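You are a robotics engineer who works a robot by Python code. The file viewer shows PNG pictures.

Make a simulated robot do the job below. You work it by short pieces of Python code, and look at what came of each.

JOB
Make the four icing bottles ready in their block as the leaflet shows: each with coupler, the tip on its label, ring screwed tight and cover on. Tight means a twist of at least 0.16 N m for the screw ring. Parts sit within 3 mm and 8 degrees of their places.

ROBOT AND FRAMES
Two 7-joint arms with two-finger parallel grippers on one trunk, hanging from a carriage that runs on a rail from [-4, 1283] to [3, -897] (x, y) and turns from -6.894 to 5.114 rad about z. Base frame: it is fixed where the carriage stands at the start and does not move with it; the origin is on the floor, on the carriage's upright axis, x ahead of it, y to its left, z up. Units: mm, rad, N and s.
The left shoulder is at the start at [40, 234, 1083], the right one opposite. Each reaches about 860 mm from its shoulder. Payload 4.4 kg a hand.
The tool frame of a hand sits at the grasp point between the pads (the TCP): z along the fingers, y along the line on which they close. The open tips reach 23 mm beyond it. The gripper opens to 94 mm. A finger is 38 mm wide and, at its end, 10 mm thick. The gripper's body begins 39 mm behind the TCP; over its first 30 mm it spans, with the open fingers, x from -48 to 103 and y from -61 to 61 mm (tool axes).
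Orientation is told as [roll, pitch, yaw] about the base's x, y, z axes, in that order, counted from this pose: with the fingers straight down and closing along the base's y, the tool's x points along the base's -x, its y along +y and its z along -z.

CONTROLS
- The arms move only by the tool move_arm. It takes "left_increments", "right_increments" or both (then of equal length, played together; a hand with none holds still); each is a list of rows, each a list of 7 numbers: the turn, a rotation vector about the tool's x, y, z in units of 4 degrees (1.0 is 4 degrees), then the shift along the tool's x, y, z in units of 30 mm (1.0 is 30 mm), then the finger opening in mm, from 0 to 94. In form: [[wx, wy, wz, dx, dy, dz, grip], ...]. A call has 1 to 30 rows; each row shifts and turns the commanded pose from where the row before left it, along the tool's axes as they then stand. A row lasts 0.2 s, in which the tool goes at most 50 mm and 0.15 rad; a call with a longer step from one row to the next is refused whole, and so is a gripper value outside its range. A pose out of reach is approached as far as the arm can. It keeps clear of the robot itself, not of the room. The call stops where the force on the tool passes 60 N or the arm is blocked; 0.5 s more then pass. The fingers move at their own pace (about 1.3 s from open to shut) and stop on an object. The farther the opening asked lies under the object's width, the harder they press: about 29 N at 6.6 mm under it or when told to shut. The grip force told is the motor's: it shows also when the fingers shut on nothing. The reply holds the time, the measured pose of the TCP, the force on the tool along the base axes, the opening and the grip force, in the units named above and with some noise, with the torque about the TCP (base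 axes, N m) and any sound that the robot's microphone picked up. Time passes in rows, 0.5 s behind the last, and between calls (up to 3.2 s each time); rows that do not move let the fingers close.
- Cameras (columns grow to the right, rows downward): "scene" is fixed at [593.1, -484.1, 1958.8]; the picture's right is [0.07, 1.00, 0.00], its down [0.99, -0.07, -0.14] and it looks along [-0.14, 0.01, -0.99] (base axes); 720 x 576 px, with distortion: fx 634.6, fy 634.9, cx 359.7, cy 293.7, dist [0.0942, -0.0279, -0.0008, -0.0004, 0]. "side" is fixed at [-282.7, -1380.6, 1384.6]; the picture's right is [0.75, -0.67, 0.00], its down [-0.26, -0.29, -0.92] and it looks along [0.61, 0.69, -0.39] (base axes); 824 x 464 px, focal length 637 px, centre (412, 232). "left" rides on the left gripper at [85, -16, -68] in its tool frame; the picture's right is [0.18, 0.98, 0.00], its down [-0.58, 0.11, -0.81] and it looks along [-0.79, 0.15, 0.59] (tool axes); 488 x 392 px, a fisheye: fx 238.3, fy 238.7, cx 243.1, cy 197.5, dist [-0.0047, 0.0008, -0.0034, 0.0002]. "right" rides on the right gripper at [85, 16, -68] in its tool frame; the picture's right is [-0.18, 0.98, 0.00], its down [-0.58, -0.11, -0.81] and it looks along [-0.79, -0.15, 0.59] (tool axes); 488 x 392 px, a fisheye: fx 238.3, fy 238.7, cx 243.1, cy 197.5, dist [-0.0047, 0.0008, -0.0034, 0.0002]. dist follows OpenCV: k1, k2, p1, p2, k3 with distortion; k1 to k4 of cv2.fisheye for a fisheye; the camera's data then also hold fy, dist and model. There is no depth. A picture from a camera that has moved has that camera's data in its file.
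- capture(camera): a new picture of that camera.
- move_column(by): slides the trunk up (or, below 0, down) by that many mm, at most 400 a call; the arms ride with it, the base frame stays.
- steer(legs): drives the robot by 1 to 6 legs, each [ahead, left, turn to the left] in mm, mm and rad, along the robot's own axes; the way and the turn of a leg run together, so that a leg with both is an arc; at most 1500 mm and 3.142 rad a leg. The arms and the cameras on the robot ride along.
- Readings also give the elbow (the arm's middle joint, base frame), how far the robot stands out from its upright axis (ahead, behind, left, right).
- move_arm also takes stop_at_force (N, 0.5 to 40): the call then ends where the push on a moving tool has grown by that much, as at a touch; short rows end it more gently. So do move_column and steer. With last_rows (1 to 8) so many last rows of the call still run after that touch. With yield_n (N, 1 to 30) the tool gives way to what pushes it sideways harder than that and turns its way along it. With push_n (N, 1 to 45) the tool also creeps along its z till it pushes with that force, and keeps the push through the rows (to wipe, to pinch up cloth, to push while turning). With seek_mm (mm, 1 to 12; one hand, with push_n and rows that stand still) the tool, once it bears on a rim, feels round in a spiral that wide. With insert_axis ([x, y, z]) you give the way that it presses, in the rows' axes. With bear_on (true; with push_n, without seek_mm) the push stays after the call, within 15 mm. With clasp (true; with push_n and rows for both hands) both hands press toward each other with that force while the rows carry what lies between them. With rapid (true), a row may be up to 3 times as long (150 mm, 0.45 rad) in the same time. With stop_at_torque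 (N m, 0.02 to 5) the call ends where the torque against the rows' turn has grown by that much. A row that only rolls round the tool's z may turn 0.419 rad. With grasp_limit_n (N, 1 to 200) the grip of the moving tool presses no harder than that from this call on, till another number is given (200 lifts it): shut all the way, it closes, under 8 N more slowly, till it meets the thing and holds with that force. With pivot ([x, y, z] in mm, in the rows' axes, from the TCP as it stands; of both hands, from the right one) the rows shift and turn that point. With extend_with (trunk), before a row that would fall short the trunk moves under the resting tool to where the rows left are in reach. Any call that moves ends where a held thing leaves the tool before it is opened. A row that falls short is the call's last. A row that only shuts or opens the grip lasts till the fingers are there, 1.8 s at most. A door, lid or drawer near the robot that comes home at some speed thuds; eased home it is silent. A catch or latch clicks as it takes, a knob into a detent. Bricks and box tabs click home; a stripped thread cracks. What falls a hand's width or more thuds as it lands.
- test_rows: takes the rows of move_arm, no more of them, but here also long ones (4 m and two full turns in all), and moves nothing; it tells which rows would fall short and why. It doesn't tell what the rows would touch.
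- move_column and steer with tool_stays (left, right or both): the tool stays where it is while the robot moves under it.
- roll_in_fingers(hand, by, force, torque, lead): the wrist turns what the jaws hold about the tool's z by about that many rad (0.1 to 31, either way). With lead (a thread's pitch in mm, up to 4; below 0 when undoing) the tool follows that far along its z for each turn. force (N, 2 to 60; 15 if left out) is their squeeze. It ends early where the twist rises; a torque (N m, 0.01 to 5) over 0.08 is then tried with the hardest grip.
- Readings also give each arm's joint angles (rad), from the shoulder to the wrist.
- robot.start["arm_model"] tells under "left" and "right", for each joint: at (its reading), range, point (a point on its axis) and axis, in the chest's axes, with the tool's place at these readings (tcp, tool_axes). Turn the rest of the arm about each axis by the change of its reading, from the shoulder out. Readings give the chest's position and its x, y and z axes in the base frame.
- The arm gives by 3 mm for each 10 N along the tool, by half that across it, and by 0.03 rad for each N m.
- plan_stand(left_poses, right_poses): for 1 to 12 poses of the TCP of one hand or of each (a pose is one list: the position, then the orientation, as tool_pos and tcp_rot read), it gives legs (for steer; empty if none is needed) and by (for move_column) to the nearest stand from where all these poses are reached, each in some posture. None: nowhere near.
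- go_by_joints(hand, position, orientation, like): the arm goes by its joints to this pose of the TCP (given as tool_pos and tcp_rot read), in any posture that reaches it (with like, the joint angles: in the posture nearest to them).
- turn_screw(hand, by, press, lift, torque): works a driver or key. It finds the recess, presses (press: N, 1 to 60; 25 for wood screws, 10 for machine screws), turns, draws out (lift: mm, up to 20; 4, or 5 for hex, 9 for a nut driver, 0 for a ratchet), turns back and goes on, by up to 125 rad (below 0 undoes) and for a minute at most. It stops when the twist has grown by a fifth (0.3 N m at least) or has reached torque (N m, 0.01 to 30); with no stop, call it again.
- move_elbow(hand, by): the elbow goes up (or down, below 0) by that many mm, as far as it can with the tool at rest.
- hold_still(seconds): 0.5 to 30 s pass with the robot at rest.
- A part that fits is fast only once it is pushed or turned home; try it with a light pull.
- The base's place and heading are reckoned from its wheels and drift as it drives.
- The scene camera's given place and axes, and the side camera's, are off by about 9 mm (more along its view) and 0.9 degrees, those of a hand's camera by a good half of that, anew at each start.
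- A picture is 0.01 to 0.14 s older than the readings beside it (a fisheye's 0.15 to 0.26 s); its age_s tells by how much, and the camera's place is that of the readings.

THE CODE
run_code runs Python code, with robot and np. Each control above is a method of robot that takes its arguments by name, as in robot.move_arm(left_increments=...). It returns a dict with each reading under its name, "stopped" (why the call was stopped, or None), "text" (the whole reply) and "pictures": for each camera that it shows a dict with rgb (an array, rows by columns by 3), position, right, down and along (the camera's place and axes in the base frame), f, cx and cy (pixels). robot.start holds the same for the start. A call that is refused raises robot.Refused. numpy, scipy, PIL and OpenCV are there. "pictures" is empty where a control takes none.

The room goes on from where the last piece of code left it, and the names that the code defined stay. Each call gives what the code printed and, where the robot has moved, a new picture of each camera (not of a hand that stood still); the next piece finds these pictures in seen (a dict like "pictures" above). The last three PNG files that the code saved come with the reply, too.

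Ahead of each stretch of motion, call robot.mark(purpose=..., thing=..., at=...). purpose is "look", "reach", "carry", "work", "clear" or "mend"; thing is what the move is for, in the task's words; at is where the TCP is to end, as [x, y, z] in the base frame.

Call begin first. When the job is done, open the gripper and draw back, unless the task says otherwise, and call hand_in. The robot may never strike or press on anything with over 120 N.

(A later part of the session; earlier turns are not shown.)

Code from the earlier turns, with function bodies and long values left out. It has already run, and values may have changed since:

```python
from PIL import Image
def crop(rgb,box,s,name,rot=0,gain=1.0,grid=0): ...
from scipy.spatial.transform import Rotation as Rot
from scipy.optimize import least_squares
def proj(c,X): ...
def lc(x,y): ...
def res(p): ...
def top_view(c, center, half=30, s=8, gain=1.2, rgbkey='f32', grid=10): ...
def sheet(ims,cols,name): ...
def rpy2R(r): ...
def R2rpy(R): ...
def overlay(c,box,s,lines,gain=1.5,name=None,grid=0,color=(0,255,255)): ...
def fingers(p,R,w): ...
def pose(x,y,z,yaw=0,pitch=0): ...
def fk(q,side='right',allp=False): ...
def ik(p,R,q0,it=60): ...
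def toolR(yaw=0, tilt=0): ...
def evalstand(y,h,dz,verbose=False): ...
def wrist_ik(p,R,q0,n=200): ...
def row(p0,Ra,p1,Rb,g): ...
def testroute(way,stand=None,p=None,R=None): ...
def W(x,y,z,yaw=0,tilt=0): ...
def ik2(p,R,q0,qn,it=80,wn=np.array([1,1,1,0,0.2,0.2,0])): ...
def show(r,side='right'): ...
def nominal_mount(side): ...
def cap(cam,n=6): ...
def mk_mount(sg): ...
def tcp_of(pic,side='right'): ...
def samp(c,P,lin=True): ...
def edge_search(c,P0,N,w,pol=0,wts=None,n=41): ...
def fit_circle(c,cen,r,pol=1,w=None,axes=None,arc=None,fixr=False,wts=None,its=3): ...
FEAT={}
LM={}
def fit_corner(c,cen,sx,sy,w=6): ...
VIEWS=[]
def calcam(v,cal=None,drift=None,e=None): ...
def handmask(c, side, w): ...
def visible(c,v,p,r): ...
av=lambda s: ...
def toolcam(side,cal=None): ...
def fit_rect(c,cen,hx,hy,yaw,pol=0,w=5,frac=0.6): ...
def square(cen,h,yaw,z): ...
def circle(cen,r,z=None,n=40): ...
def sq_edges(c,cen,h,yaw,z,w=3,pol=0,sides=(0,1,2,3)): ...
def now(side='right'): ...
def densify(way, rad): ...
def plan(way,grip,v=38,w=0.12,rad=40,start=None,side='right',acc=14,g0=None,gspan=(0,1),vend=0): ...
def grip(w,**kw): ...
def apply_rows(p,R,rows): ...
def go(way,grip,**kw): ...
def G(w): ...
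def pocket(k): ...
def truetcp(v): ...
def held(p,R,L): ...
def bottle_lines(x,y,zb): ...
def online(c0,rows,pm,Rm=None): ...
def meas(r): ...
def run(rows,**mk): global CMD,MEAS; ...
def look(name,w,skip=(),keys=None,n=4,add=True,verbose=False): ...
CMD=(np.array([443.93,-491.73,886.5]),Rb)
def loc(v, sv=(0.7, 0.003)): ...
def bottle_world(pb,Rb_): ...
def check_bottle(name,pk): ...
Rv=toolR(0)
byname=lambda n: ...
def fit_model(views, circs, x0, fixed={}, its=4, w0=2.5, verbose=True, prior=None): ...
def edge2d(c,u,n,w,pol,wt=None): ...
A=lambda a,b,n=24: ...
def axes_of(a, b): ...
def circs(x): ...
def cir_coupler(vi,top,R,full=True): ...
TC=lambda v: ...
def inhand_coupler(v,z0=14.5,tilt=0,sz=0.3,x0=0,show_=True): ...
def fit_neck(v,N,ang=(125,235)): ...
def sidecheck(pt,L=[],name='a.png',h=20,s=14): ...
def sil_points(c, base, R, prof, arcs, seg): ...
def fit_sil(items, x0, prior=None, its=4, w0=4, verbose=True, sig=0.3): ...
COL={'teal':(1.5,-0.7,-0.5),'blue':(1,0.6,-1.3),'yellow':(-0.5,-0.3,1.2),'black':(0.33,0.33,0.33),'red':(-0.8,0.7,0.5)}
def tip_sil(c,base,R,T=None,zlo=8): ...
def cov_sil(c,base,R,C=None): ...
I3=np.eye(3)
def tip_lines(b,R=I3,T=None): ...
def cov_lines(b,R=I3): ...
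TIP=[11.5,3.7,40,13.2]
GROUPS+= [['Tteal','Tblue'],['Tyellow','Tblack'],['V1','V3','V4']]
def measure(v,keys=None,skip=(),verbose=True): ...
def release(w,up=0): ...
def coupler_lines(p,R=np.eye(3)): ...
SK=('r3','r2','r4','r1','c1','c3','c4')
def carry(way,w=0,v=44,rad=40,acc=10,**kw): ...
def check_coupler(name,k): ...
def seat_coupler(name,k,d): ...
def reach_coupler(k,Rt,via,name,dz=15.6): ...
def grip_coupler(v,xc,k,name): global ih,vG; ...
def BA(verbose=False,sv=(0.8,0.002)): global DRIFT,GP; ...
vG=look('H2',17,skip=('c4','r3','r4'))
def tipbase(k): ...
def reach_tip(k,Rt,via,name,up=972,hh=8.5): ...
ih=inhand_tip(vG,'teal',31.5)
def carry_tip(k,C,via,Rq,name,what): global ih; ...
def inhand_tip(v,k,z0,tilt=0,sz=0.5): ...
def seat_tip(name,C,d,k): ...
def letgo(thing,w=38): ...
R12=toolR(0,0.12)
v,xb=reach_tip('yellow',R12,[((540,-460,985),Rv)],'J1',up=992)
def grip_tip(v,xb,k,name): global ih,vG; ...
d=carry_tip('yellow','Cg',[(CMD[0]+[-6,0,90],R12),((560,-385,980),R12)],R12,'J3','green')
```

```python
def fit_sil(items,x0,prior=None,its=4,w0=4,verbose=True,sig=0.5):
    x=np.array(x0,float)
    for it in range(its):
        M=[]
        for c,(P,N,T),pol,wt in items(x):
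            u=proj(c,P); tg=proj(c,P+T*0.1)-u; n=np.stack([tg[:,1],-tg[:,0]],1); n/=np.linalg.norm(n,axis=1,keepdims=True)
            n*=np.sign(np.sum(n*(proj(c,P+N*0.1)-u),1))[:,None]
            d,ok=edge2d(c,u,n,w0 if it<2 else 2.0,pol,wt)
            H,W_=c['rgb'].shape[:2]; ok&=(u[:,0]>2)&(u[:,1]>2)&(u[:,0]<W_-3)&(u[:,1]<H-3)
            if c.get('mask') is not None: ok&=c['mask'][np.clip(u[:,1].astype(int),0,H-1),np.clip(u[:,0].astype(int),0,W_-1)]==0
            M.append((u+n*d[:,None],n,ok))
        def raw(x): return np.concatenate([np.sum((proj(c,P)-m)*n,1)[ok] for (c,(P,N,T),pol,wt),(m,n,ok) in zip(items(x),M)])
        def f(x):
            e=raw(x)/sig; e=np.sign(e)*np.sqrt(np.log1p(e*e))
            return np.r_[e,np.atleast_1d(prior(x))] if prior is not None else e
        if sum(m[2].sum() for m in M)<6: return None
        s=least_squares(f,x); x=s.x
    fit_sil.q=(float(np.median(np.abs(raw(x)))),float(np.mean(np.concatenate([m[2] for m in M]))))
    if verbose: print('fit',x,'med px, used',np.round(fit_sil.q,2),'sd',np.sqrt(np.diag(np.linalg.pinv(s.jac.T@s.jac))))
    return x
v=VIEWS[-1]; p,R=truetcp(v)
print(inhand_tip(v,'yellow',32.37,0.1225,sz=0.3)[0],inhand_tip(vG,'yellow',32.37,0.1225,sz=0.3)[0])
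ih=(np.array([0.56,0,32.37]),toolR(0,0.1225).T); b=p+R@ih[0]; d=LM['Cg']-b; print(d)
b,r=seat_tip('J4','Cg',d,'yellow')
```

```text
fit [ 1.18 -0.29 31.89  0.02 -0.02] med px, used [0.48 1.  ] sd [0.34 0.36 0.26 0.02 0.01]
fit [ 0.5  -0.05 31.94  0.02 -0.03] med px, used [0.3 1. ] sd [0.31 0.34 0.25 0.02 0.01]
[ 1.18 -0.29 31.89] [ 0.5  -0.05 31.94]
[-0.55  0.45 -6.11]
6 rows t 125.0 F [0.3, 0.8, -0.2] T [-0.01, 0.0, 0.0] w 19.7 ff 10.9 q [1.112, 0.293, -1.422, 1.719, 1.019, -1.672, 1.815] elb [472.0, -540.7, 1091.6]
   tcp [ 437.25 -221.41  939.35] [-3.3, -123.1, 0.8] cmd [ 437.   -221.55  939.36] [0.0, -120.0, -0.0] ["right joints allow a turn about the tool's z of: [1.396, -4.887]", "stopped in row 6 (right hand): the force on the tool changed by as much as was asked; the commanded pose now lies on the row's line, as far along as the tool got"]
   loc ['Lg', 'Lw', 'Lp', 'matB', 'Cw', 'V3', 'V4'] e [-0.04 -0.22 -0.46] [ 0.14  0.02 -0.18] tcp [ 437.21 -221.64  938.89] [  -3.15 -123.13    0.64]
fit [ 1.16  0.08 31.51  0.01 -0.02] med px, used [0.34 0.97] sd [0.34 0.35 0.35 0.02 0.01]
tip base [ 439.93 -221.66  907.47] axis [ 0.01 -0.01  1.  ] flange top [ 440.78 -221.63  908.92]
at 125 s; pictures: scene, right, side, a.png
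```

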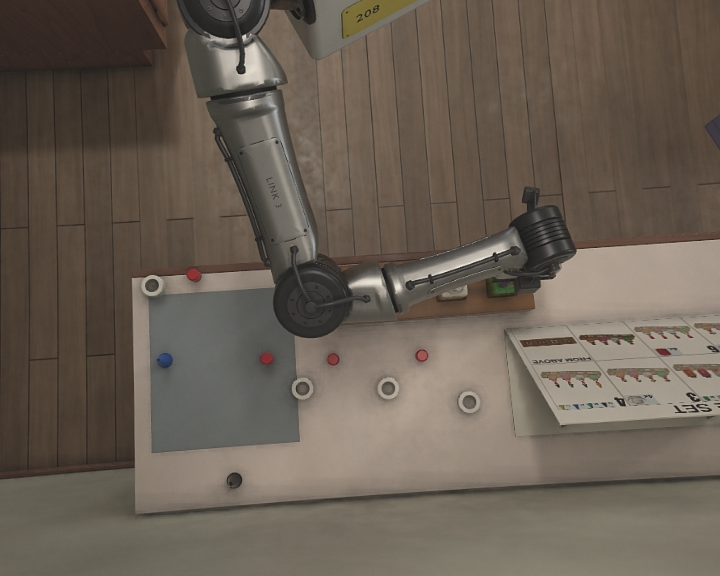

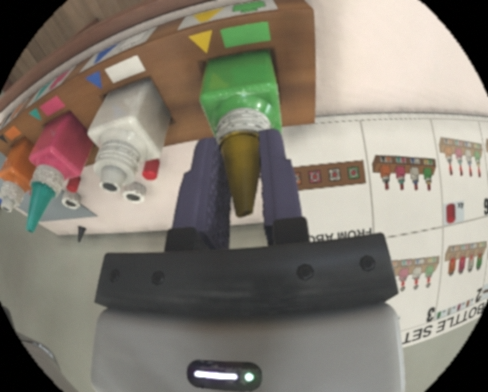

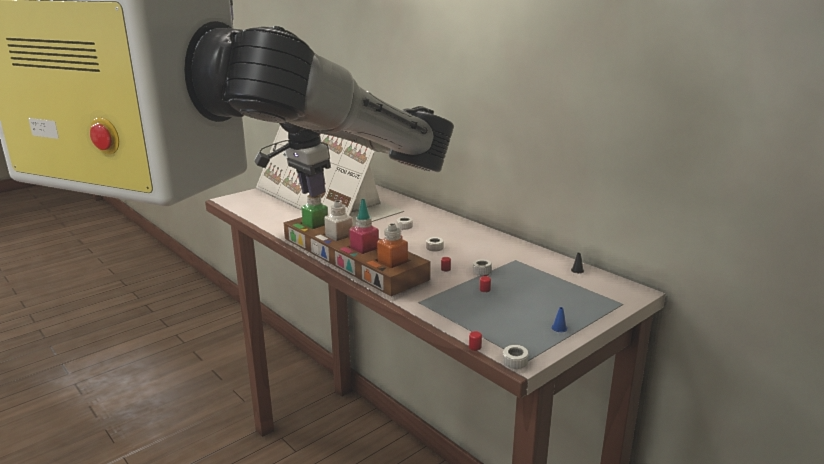

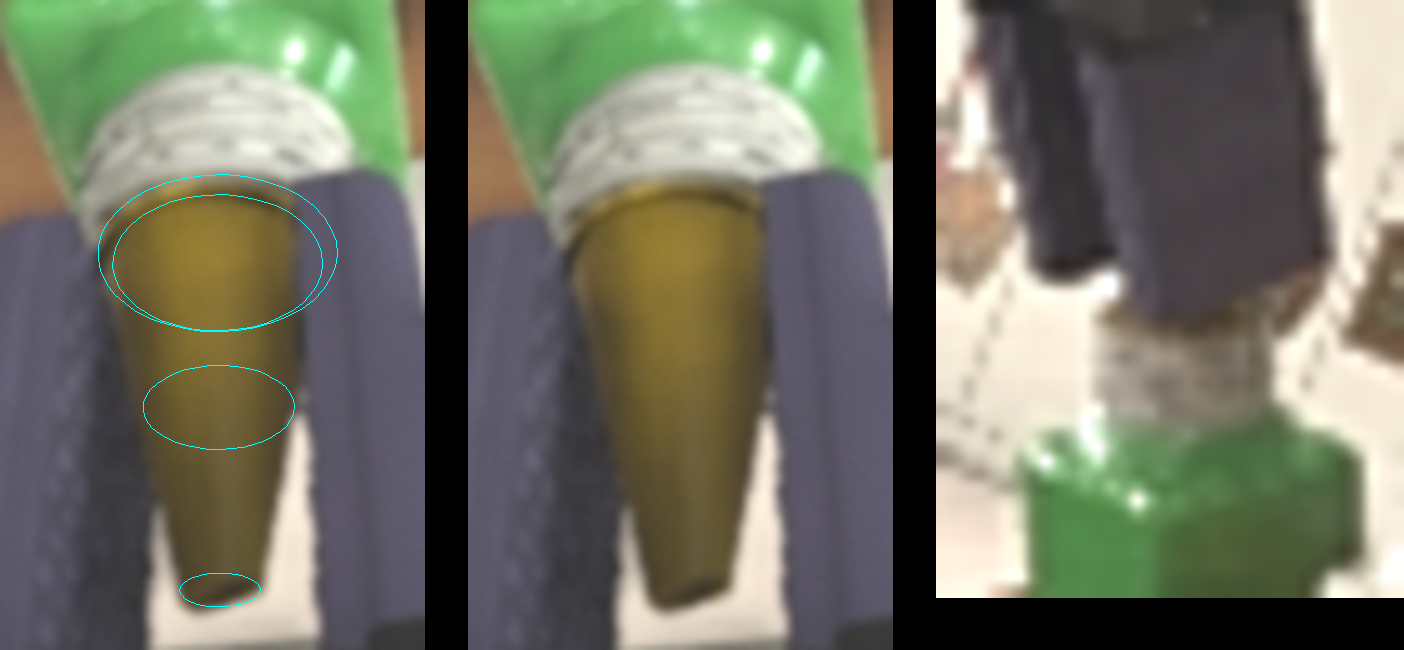

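```python
r=letgo('yellow tip on the green bottle'); FEAT.pop('Cg',None)
v,xb=reach_tip('blue',Rv,[((505,-420,992),Rv)],'K1',up=994)
```

```text
1 rows t 125.8 F [-0.3, 0.1, 0.4] T [-0.04, -0.01, -0.01] w 37.7 ff 0.1 q [1.112, 0.293, -1.422, 1.719, 1.019, -1.672, 1.815] elb [472.0, -540.7, 1091.6]
   tcp [ 437.3  -221.42  939.3 ] [-3.3, -123.1, 0.8] cmd [ 437.   -221.55  939.36] [0.0, -120.0, -0.0] ["right joints allow a turn about the tool's z of: [1.396, -4.887]"]
22 rows t 130.5 F [0.5, 0.2, -0.3] T [0.02, 0.03, 0.0] w 37.7 ff 0.0 q [0.635, 1.541, -1.391, 1.665, 1.447, -0.82, 0.616] elb [326.9, -940.6, 1217.7]
   tcp [ 537.72 -828.86  832.19] [-1.1, -3.7, 1.7] cmd [ 537.72 -828.86  832.25] [-0.0, 0.0, -0.0] ["right joints allow a turn about the tool's z of: [2.269, -3.491]"]
    matB [3.62 3.09] 0 0.1 
   loc ['matB'] e [-0.09 -0.05 -0.37] [-1.58  1.97  0.12] tcp [ 537.5  -829.    831.68] [-2.69 -1.76  1.79]
fit [ 538.38 -828.73  800.48] med px, used [0.25 1.  ] sd [0.23 0.07 0.22]
base [ 537.92 -828.36  800.75] seen [ 538.38 -828.73  800.48] in tool [-0.83  0.35 31.2 ]
at 131 s; pictures: scene, right, side, a.png
```

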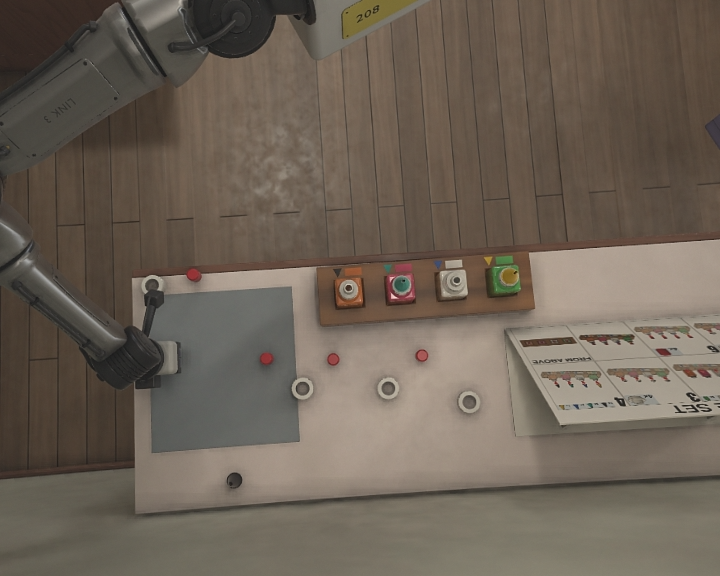

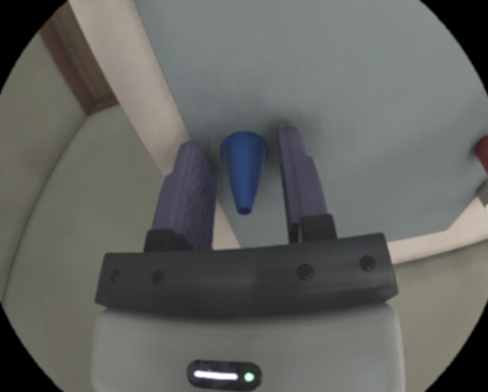

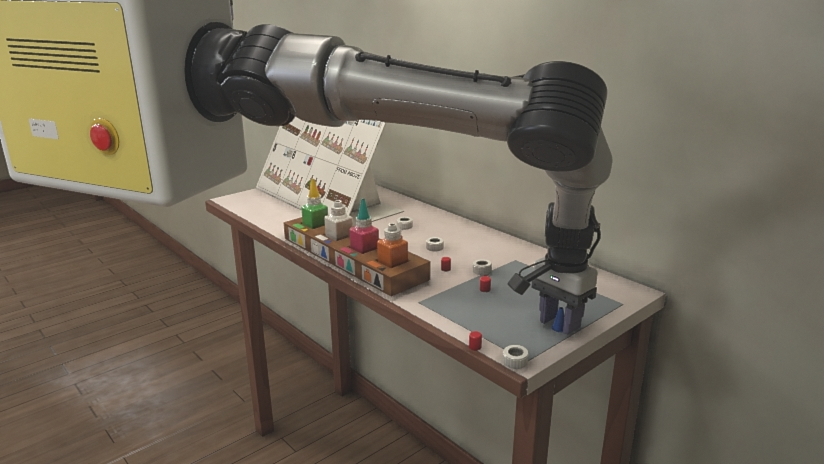

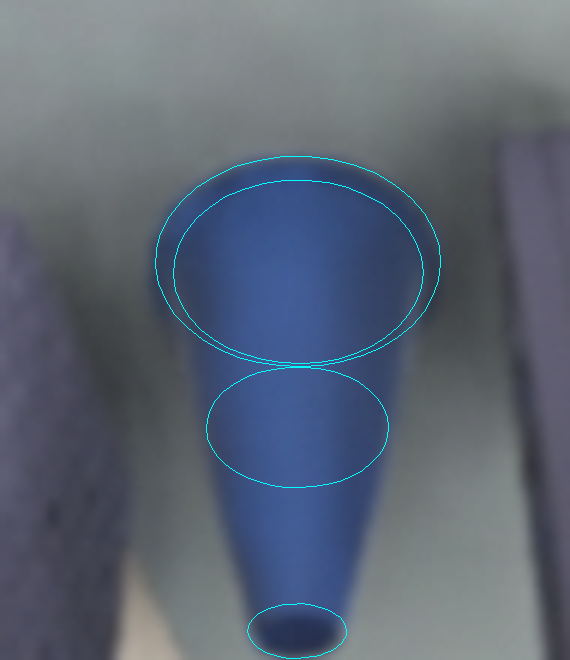

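```python
def carry_tip(k,C,via,Rq,name,what):
    off=Rq@ih[0]; tq=LM[C]+[0,0,5.5]-off-[0.2,0.2,0]
    robot.mark(purpose='carry',thing=k+' tip onto the coupler of the '+what+' bottle',at=[*map(float,tq[:2]),float(tq[2]-17)])
    r=carry(via+[(tq+[0,0,24],Rq),(tq,Rq)],rad=[45]+[70]*(len(via)-1)+[18])
    v=look(name,r['right_grip_width'],skip=SK+(C,)); p,R=loc(v)
    tilt=-R2rpy(Rq)[1]; t1=inhand_tip(v,k,ih[0][2],tilt,sz=0.3); t2=inhand_tip(vG,k,ih[0][2],tilt,sz=0.3); print('shift in the fingers',t1[0]-t2[0])
    b=p+R@ih[0]; Rw=R@ih[1]; print('tip base',b,'axis',Rw[:,2],'coupler',LM[C])
    L=tip_lines(b,Rw)+coupler_lines(LM[C])[1:4]
    sheet([overlay(calcam(v,e=v['e']),(200,95,285,225),5,L,gain=1.3),crop(vG['rgb'],(200,95,285,225),5,None,gain=1.3,grid=10),sidecheck(b,L,h=18,s=13)],3,'a.png')
    return LM[C]-b
grip_tip(v,xb,'blue','K2')
d=carry_tip('blue','Cw',[(CMD[0]+[0,0,85],Rv),((515,-410,982),Rv)],Rv,'K3','white')
```

```text
2 rows t 132.1 F [0.4, -0.1, -0.5] T [-0.01, -0.03, 0.01] w 19.7 ff 10.6 q [0.635, 1.541, -1.389, 1.665, 1.445, -0.822, 0.618] elb [326.9, -940.6, 1217.7]
   tcp [ 537.99 -828.52  832.12] [-1.3, -4.0, 1.7] cmd [ 537.72 -828.51  832.25] [-0.0, 0.0, -0.0] ["right joints allow a turn about the tool's z of: [2.269, -3.491]"]
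in hand [-0.83  0.   31.2 ]
20 rows t 136.3 F [-0.6, 0.3, -0.1] T [0.03, 0.01, 0.0] w 19.8 ff 10.2 q [1.063, 0.538, -1.335, 1.943, 1.15, -1.689, 1.775] elb [477.6, -639.5, 1089.0]
   tcp [ 441.36 -311.94  956.15] [-1.6, -3.7, 2.1] cmd [ 441.55 -311.87  956.  ] [0.0, 0.0, -0.0] ["right joints allow a turn about the tool's z of: [1.396, -4.887]"]
   loc ['Lg', 'Lw', 'Lp', 'Lo', 'matB', 'matC'] e [ 0.31 -0.67  0.79] [-0.75 -0.5  -0.81] tcp [ 441.69 -312.73  956.99] [-2.34 -4.19  1.28]
fit [-0.66 -0.33 31.23 -0.    0.  ] med px, used [0.12 1.  ] sd [0.22 0.27 0.27 0.01 0.01]
fit [-0.52  0.12 31.2   0.   -0.  ] med px, used [0.26 1.  ] sd [0.23 0.29 0.27 0.01 0.01]
shift in the fingers [-0.15 -0.45  0.03]
tip base [ 442.65 -312.8   925.8 ] axis [-0. -0.  1.] coupler [ 442.58 -311.67  919.31]
at 136 s; pictures: scene, right, side, a.png
```

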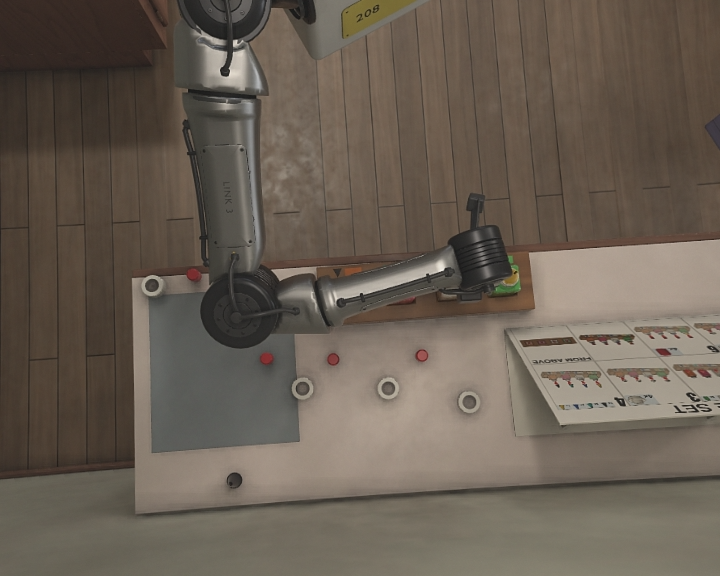

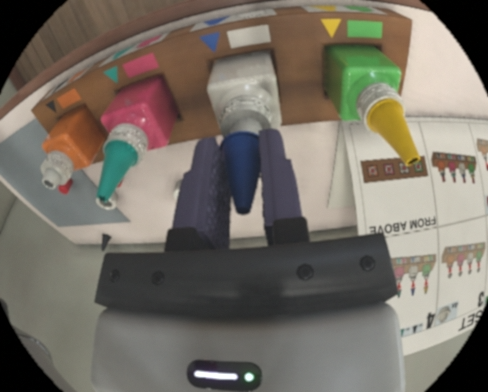

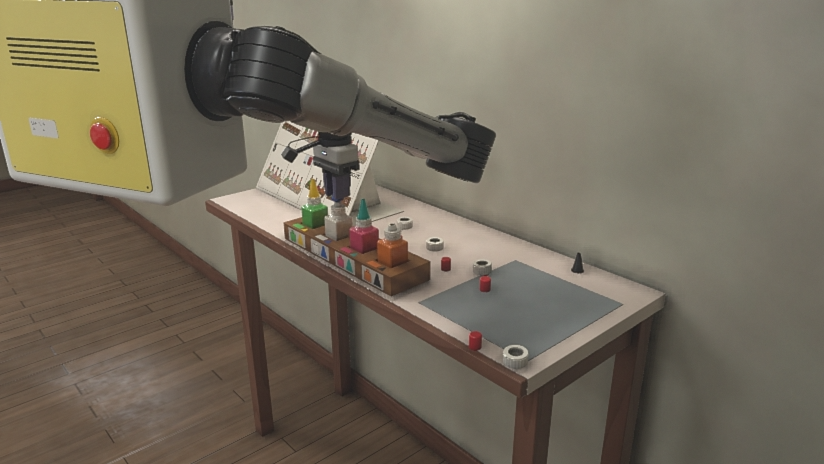

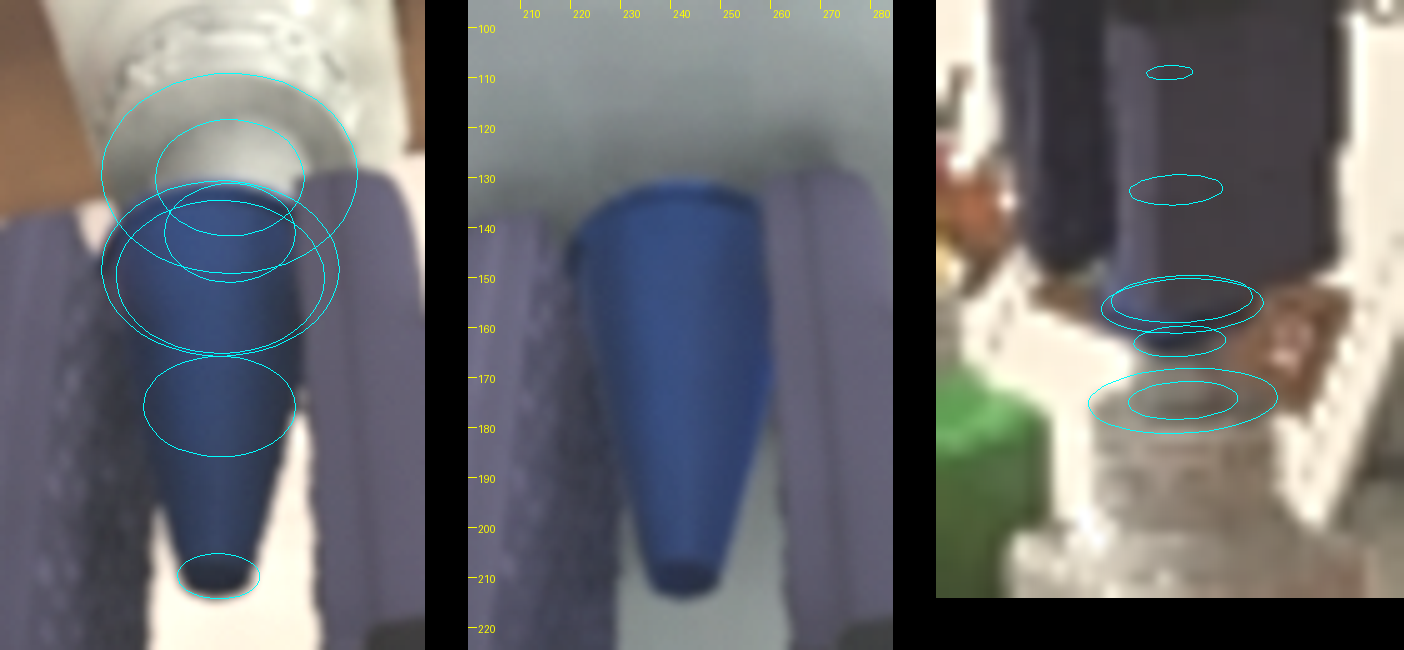

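```python
b,r=seat_tip('K4','Cw',d,'blue'); Image.open('a.png').save('b.png')
assert r['stopped'] and b[2]<909
r=letgo('blue tip on the white bottle'); FEAT.pop('Cw',None)
R22=toolR(0,0.22)
v,xb=reach_tip('black',R22,[((540,-420,990),toolR(0,0.05))],'L1',up=994,hh=9)
```

```text
6 rows t 138.1 F [0.3, 0.4, 0.2] T [-0.01, -0.02, 0.01] w 19.8 ff 10.2 q [1.038, 0.532, -1.349, 1.922, 1.119, -1.665, 1.765] elb [475.3, -635.1, 1082.9]
   tcp [ 441.47 -311.13  938.51] [-1.2, -4.5, 2.6] cmd [ 441.49 -310.91  938.47] [0.0, 0.0, -0.0] ["right joints allow a turn about the tool's z of: [1.396, -4.887]", "stopped in row 6 (right hand): the force on the tool changed by as much as was asked; the commanded pose now lies on the row's line, as far along as the tool got"]
   loc ['Lg', 'Lw', 'Lp', 'Lo', 'matB'] e [-0.34  0.04  0.18] [-0.21  0.75 -1.36] tcp [ 441.05 -311.22  938.63] [-1.46 -3.7   1.21]
fit [-0.38  0.09 31.06 -0.   -0.01] med px, used [0.17 1.  ] sd [0.27 0.3  0.39 0.02 0.01]
tip base [ 441.55 -311.18  907.56] axis [-0.01 -0.01  1.  ] flange top [ 442.58 -311.67  908.81]
1 rows t 138.8 F [0.2, 0.0, 0.1] T [-0.03, -0.02, 0.02] w 37.8 ff 0.0 q [1.038, 0.532, -1.349, 1.922, 1.119, -1.665, 1.765] elb [475.3, -635.1, 1082.9]
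   tcp [ 441.46 -311.24  938.45] [-1.3, -4.4, 1.5] cmd [ 441.49 -310.91  938.47] [0.0, 0.0, -0.0] ["right joints allow a turn about the tool's z of: [1.396, -4.887]"]
20 rows t 143.1 F [0.6, 0.1, -0.3] T [0.0, 0.02, 0.0] w 37.8 ff 0.1 q [0.871, 1.014, -1.203, 1.031, 1.276, -0.988, 0.482] elb [430.5, -811.7, 1118.0]
   tcp [ 749.73 -713.5   830.62] [1.0, -220.3, 1.6] cmd [ 749.63 -713.23  830.27] [0.0, -220.0, -0.0] ["right joints allow a turn about the tool's z of: [2.618, -3.491]"]
   loc [] e [0. 0. 0.] [0. 0. 0.] tcp [ 749.73 -713.5   830.62] [   1.01 -220.32    1.56]
fit [ 756.68 -713.4   799.05] med px, used [0.16 1.  ] sd [0.28 0.07 0.2 ]
base [ 754.85 -712.73  798.82] seen [ 756.68 -713.4   799.05] in tool [ 0.11  0.05 32.33]
at 143 s; pictures: scene, right, side, b.png, a.png
```

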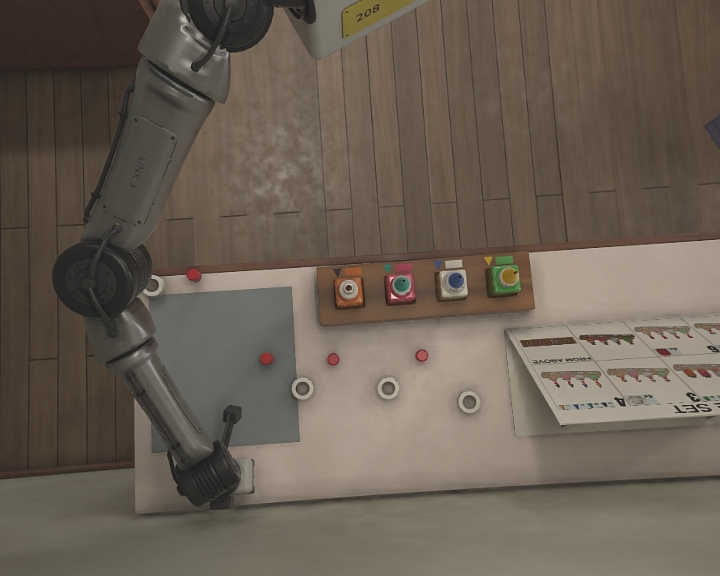

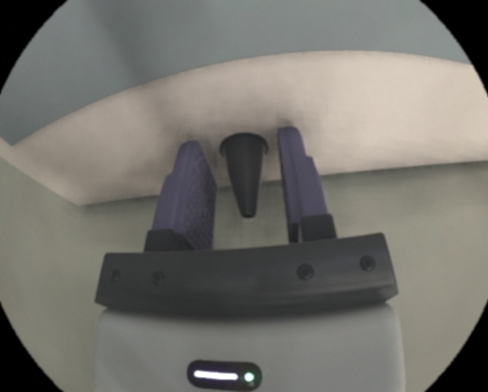

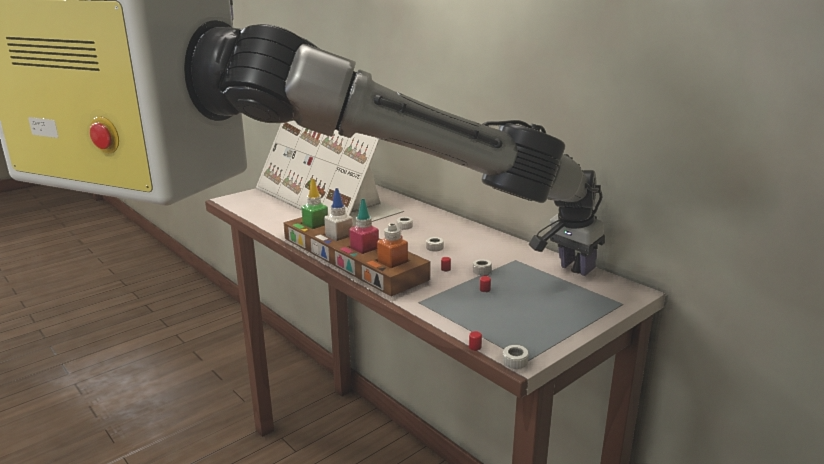

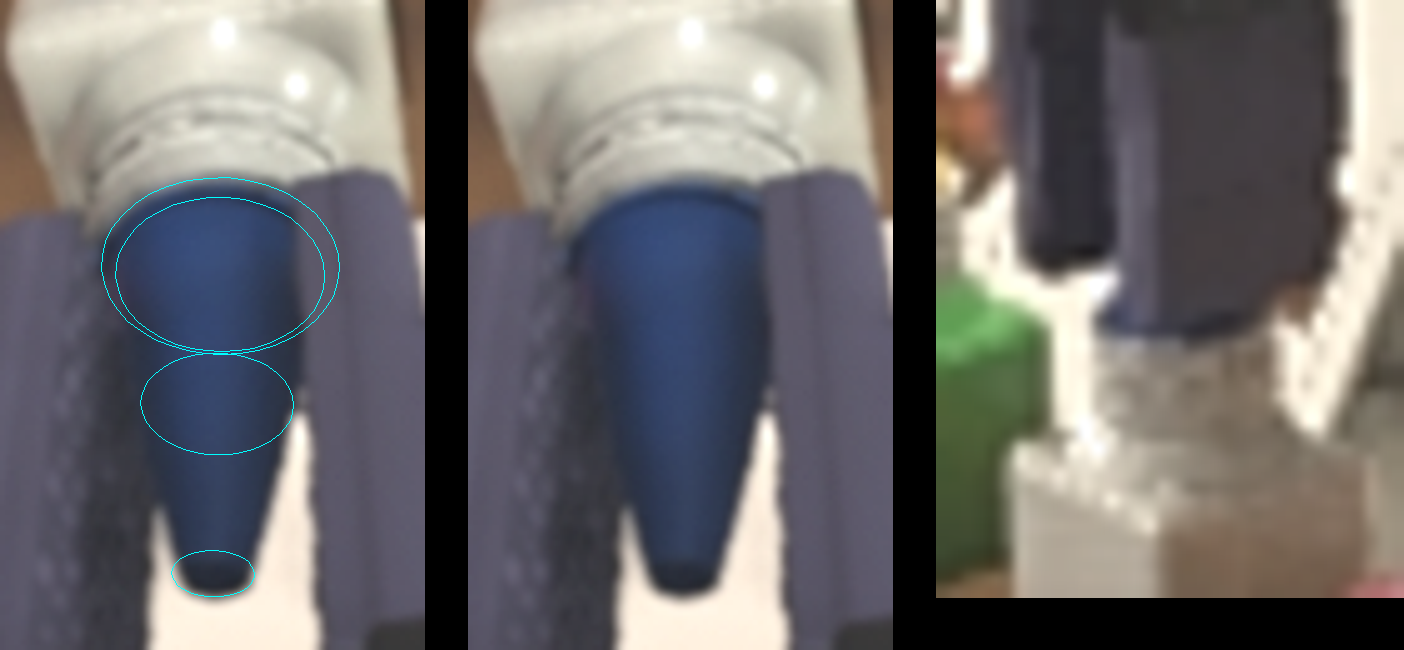

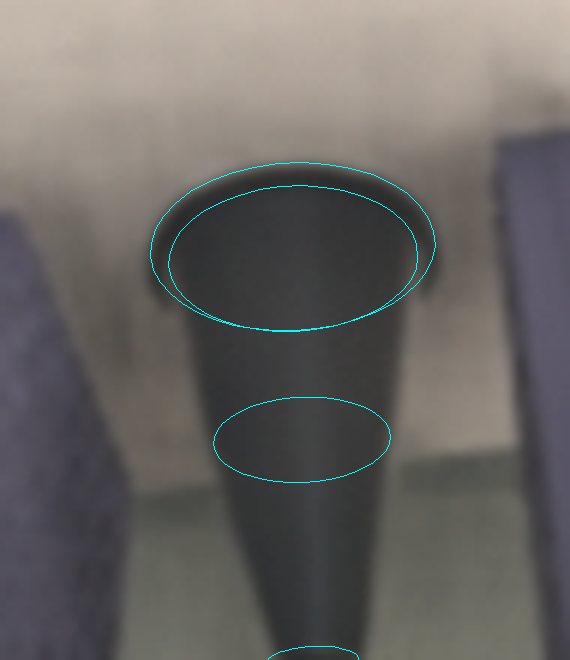

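```python
FEAT['Co']=('circ',5.2); LM['Co']=LM['No']+[0.3,0,13.8]
s=cap('scene',6); s['name']='S4scene'; measure(s,keys=['Co']); VIEWS.append(s)
for n in ('I3',):
    vv=byname(n); old=vv['obs']; measure(vv,keys=['Co']); vv['obs'].update(old)
GROUPS.append(['Cg','Cw','Cp','Co']); byname('K1')['obs']={}
BA(); print([LM['C'+k] for k in 'gwpo'])
grip_tip(v,xb,'black','L2')
d=carry_tip('black','Co',[(CMD[0]+[-8,0,90],R22),((530,-560,982),R22)],R22,'L3','orange')
```

```text
Co [-0.7   0.21] 5.1 0.14 
    Co [-0.65 -0.21] 5.0 0.15 
[array([ 440.75, -221.42,  919.04]), array([ 442.54, -311.53,  919.03]), array([ 442.6 , -402.41,  918.89]), array([ 443.97, -491.1 ,  919.02])]
2 rows t 144.7 F [0.2, -0.8, 0.0] T [-0.01, -0.01, 0.01] w 19.6 ff 10.4 q [0.871, 1.014, -1.201, 1.031, 1.276, -0.988, 0.482] elb [430.5, -811.7, 1118.0]
   tcp [ 749.73 -713.44  830.42] [1.1, -220.3, 1.6] cmd [ 749.63 -713.18  830.27] [0.0, -220.0, -0.0] ["right joints allow a turn about the tool's z of: [2.618, -3.491]"]
in hand [ 0.11  0.   32.33]
17 rows t 148.2 F [-0.2, 0.2, -0.4] T [-0.01, 0.01, -0.01] w 19.6 ff 10.4 q [0.895, 1.04, -1.292, 2.386, 0.901, -1.628, 1.73] elb [429.1, -818.9, 1121.4]
   tcp [ 436.74 -491.36  956.49] [1.7, -220.5, 1.4] cmd [ 436.82 -491.3   956.1 ] [0.0, -220.0, -0.0] ["right joints allow a turn about the tool's z of: [1.571, -5.061]"]
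   loc ['matA', 'matC', 'V2', 'V4'] e [-0.21 -0.36  1.02] [-0.79 -1.92 -0.9 ] tcp [ 436.6  -491.85  957.71] [   0.93 -222.46    0.68]
fit [ 0.32 -0.61 32.11  0.    0.01] med px, used [0.17 0.78] sd [0.41 0.31 0.23 0.03 0.01]
fit [ 0.11 -0.35 32.27  0.01  0.01] med px, used [0.1 1. ] sd [0.35 0.27 0.21 0.03 0.01]
shift in the fingers [ 0.21 -0.27 -0.16]
tip base [ 443.62 -491.81  926.15] axis [-0.  0.  1.] coupler [ 443.97 -491.1   919.02]
at 148 s; pictures: scene, right, side, a.png
```

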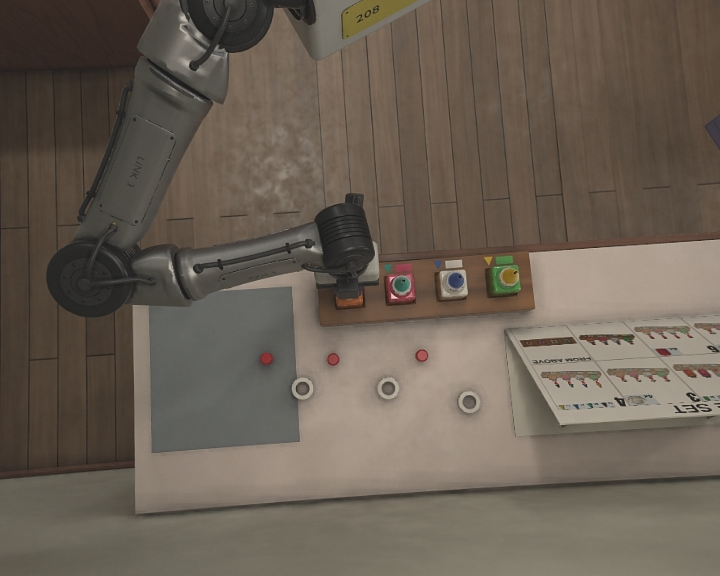

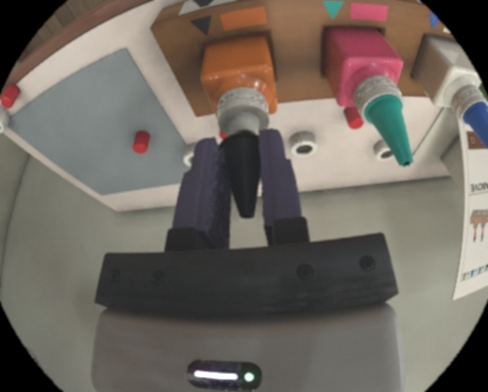

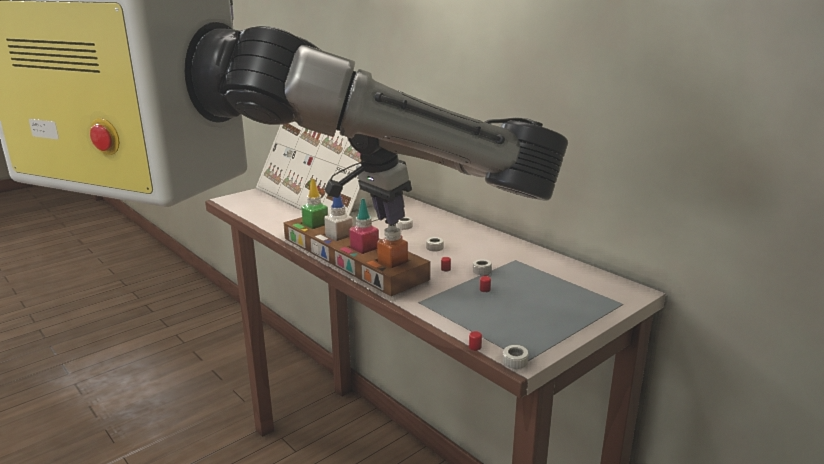

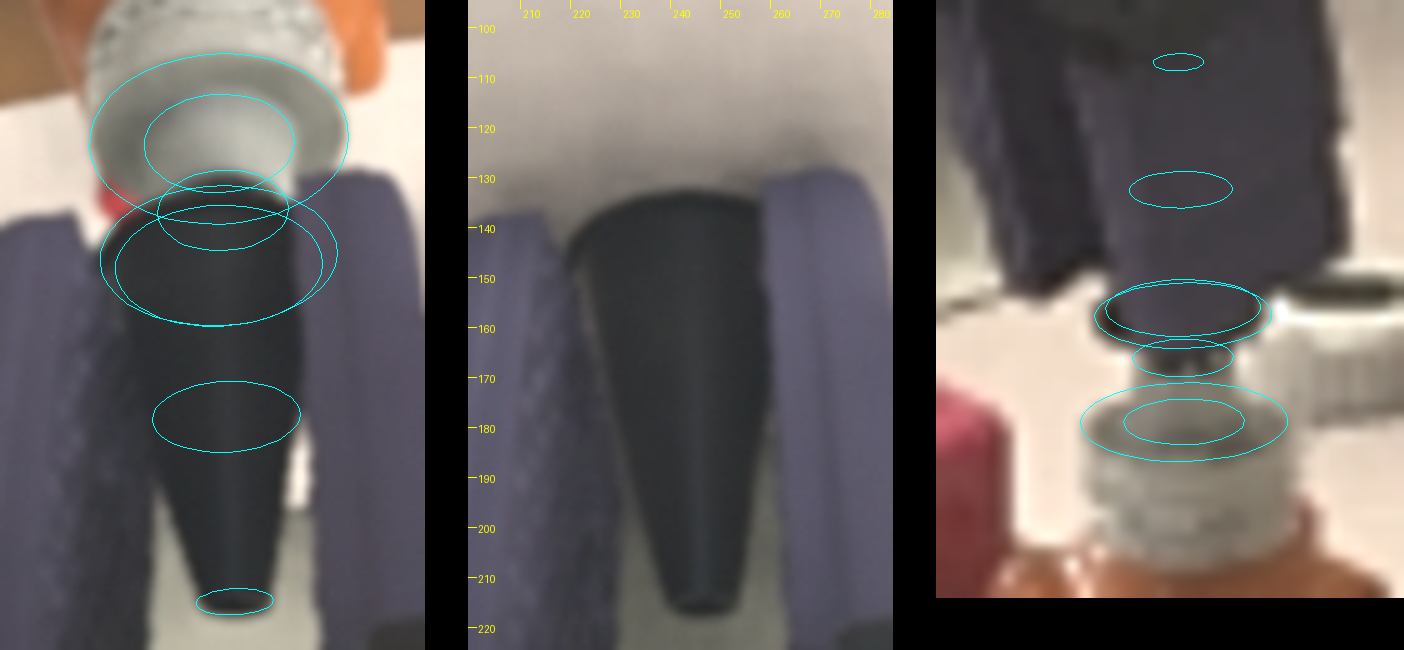

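```python
b,r=seat_tip('L4','Co',d,'black'); Image.open('a.png').save('b.png')
assert r['stopped'] and b[2]<909
r=letgo('black tip on the orange bottle'); FEAT.pop('Co',None)
vL5=look('L5',38,skip=SK)
def ring_items(c,top,R,RG,inner=True):
    ro,h,ri=RG
    it=[(c,sil_points(c,top-R[:,2]*h,R,None,[(ro,0.5,-60,60,12),(ro-0.5,h,120,240,12)],[((ro,3),(ro,h-3),5)]),0,None)]
    if inner: it.append((c,sil_points(c,top,R,None,[(ri,0,0,345,24)],[]),1,None))
    return it
cvs={n:calcam(byname(n),e=byname(n).get('e')) for n in('S0scene','S0side','A1','A2','E1','E2','F1','D1','D2','E3')}
for c in cvs.values(): c['mask']=None
def fit_ring(k,names,RG=None,tilt=True):
    def items(x):
        R,_=axes_of(x[3],x[4]); return sum([ring_items(cvs[n],x[:3],R,(x[5],x[6],12.1)) for n in names],[])
    return fit_sil(items,[*LM[k],0,0,19.3,19.8],prior=lambda x:np.array([x[3]/(0.2 if tilt else 0.005),x[4]/(0.2 if tilt else 0.005),(x[5]-19.3)/1,(x[6]-19.8)/1]),w0=3)
np.set_printoptions(precision=3)
x3=fit_ring('r3',['S0scene','S0side','D1','D2'],tilt=False)
x2=fit_ring('r2',['S0scene','S0side','A1'])
x1=fit_ring('r1',['S0scene','S0side','E1','F1'])
np.set_printoptions(precision=2)
def ring_lines(top,R=I3,ro=19.3,h=19.8): return held(top,R,[circle((0,0,0),12.1),circle((0,0,0),ro),circle((0,0,-h),ro)])
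ims=[]
for x,n in ((x3,'D1'),(x2,'A1'),(x1,'E1'),(x1,'F1'),(x1,'S0side'),(x2,'S0side')):
    c=cvs[n]; u=proj(c,x[:3]-[0,0,8])[0].astype(int); h=40 if n[0]!='S' else 18
    ims.append(overlay(c,(u[0]-h,u[1]-h,u[0]+h,u[1]+h),200/h,ring_lines(x[:3],axes_of(x[3],x[4])[0],x[5],x[6]),gain=1.2))
sheet(ims,3,'a.png')
```

```text
6 rows t 150.0 F [0.8, -0.8, -0.2] T [-0.03, -0.03, 0.02] w 19.6 ff 10.3 q [0.88, 1.031, -1.328, 2.356, 0.857, -1.59, 1.728] elb [427.1, -814.5, 1118.8]
   tcp [ 437.5  -491.38  939.26] [1.3, -220.7, 2.0] cmd [ 437.11 -490.7   939.25] [0.0, -220.0, -0.0] ["right joints allow a turn about the tool's z of: [1.745, -5.236]", "stopped in row 6 (right hand): the force on the tool changed by as much as was asked; the commanded pose now lies on the row's line, as far along as the tool got"]
   loc ['matA', 'matC', 'V2'] e [-0.02  0.67 -0.43] [ 2.14 -0.12  0.69] tcp [ 437.5  -490.53  938.8 ] [   3.52 -220.8     2.25]
fit [ 1.93 -0.26 31.29  0.02  0.01] med px, used [0.2 1. ] sd [0.39 0.33 0.27 0.03 0.01]
tip base [ 442.47 -490.67  907.85] axis [0.02 0.01 1.  ] flange top [ 443.97 -491.1   908.52]
1 rows t 150.9 F [-0.1, -0.2, 0.8] T [0.0, 0.01, 0.04] w 37.9 ff 0.0 q [0.878, 1.031, -1.328, 2.358, 0.855, -1.592, 1.731] elb [427.1, -814.5, 1118.8]
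   tcp [ 436.58 -490.97  939.42] [1.9, -221.4, 1.7] cmd [ 437.11 -490.7   939.25] [0.0, -220.0, -0.0] ["right joints allow a turn about the tool's z of: [1.745, -5.236]"]
fit [ 614.37  -432.24   818.163   -0.005   -0.003   19.102   19.569] med px, used [0.13 0.93] sd [0.083 0.127 0.117 0.003 0.004 0.103 0.199]
fit [ 604.655 -584.672  818.785   -0.006    0.063   19.391   20.235] med px, used [0.22 0.97] sd [0.105 0.136 0.214 0.003 0.004 0.132 0.502]
fit [ 403.344 -842.998  819.089   -0.05    -0.008   19.451   22.247] med px, used [0.17 0.93] sd [0.085 0.115 0.092 0.007 0.005 0.093 0.202]
at 151 s; pictures: scene, right, side, b.png, a.png
```

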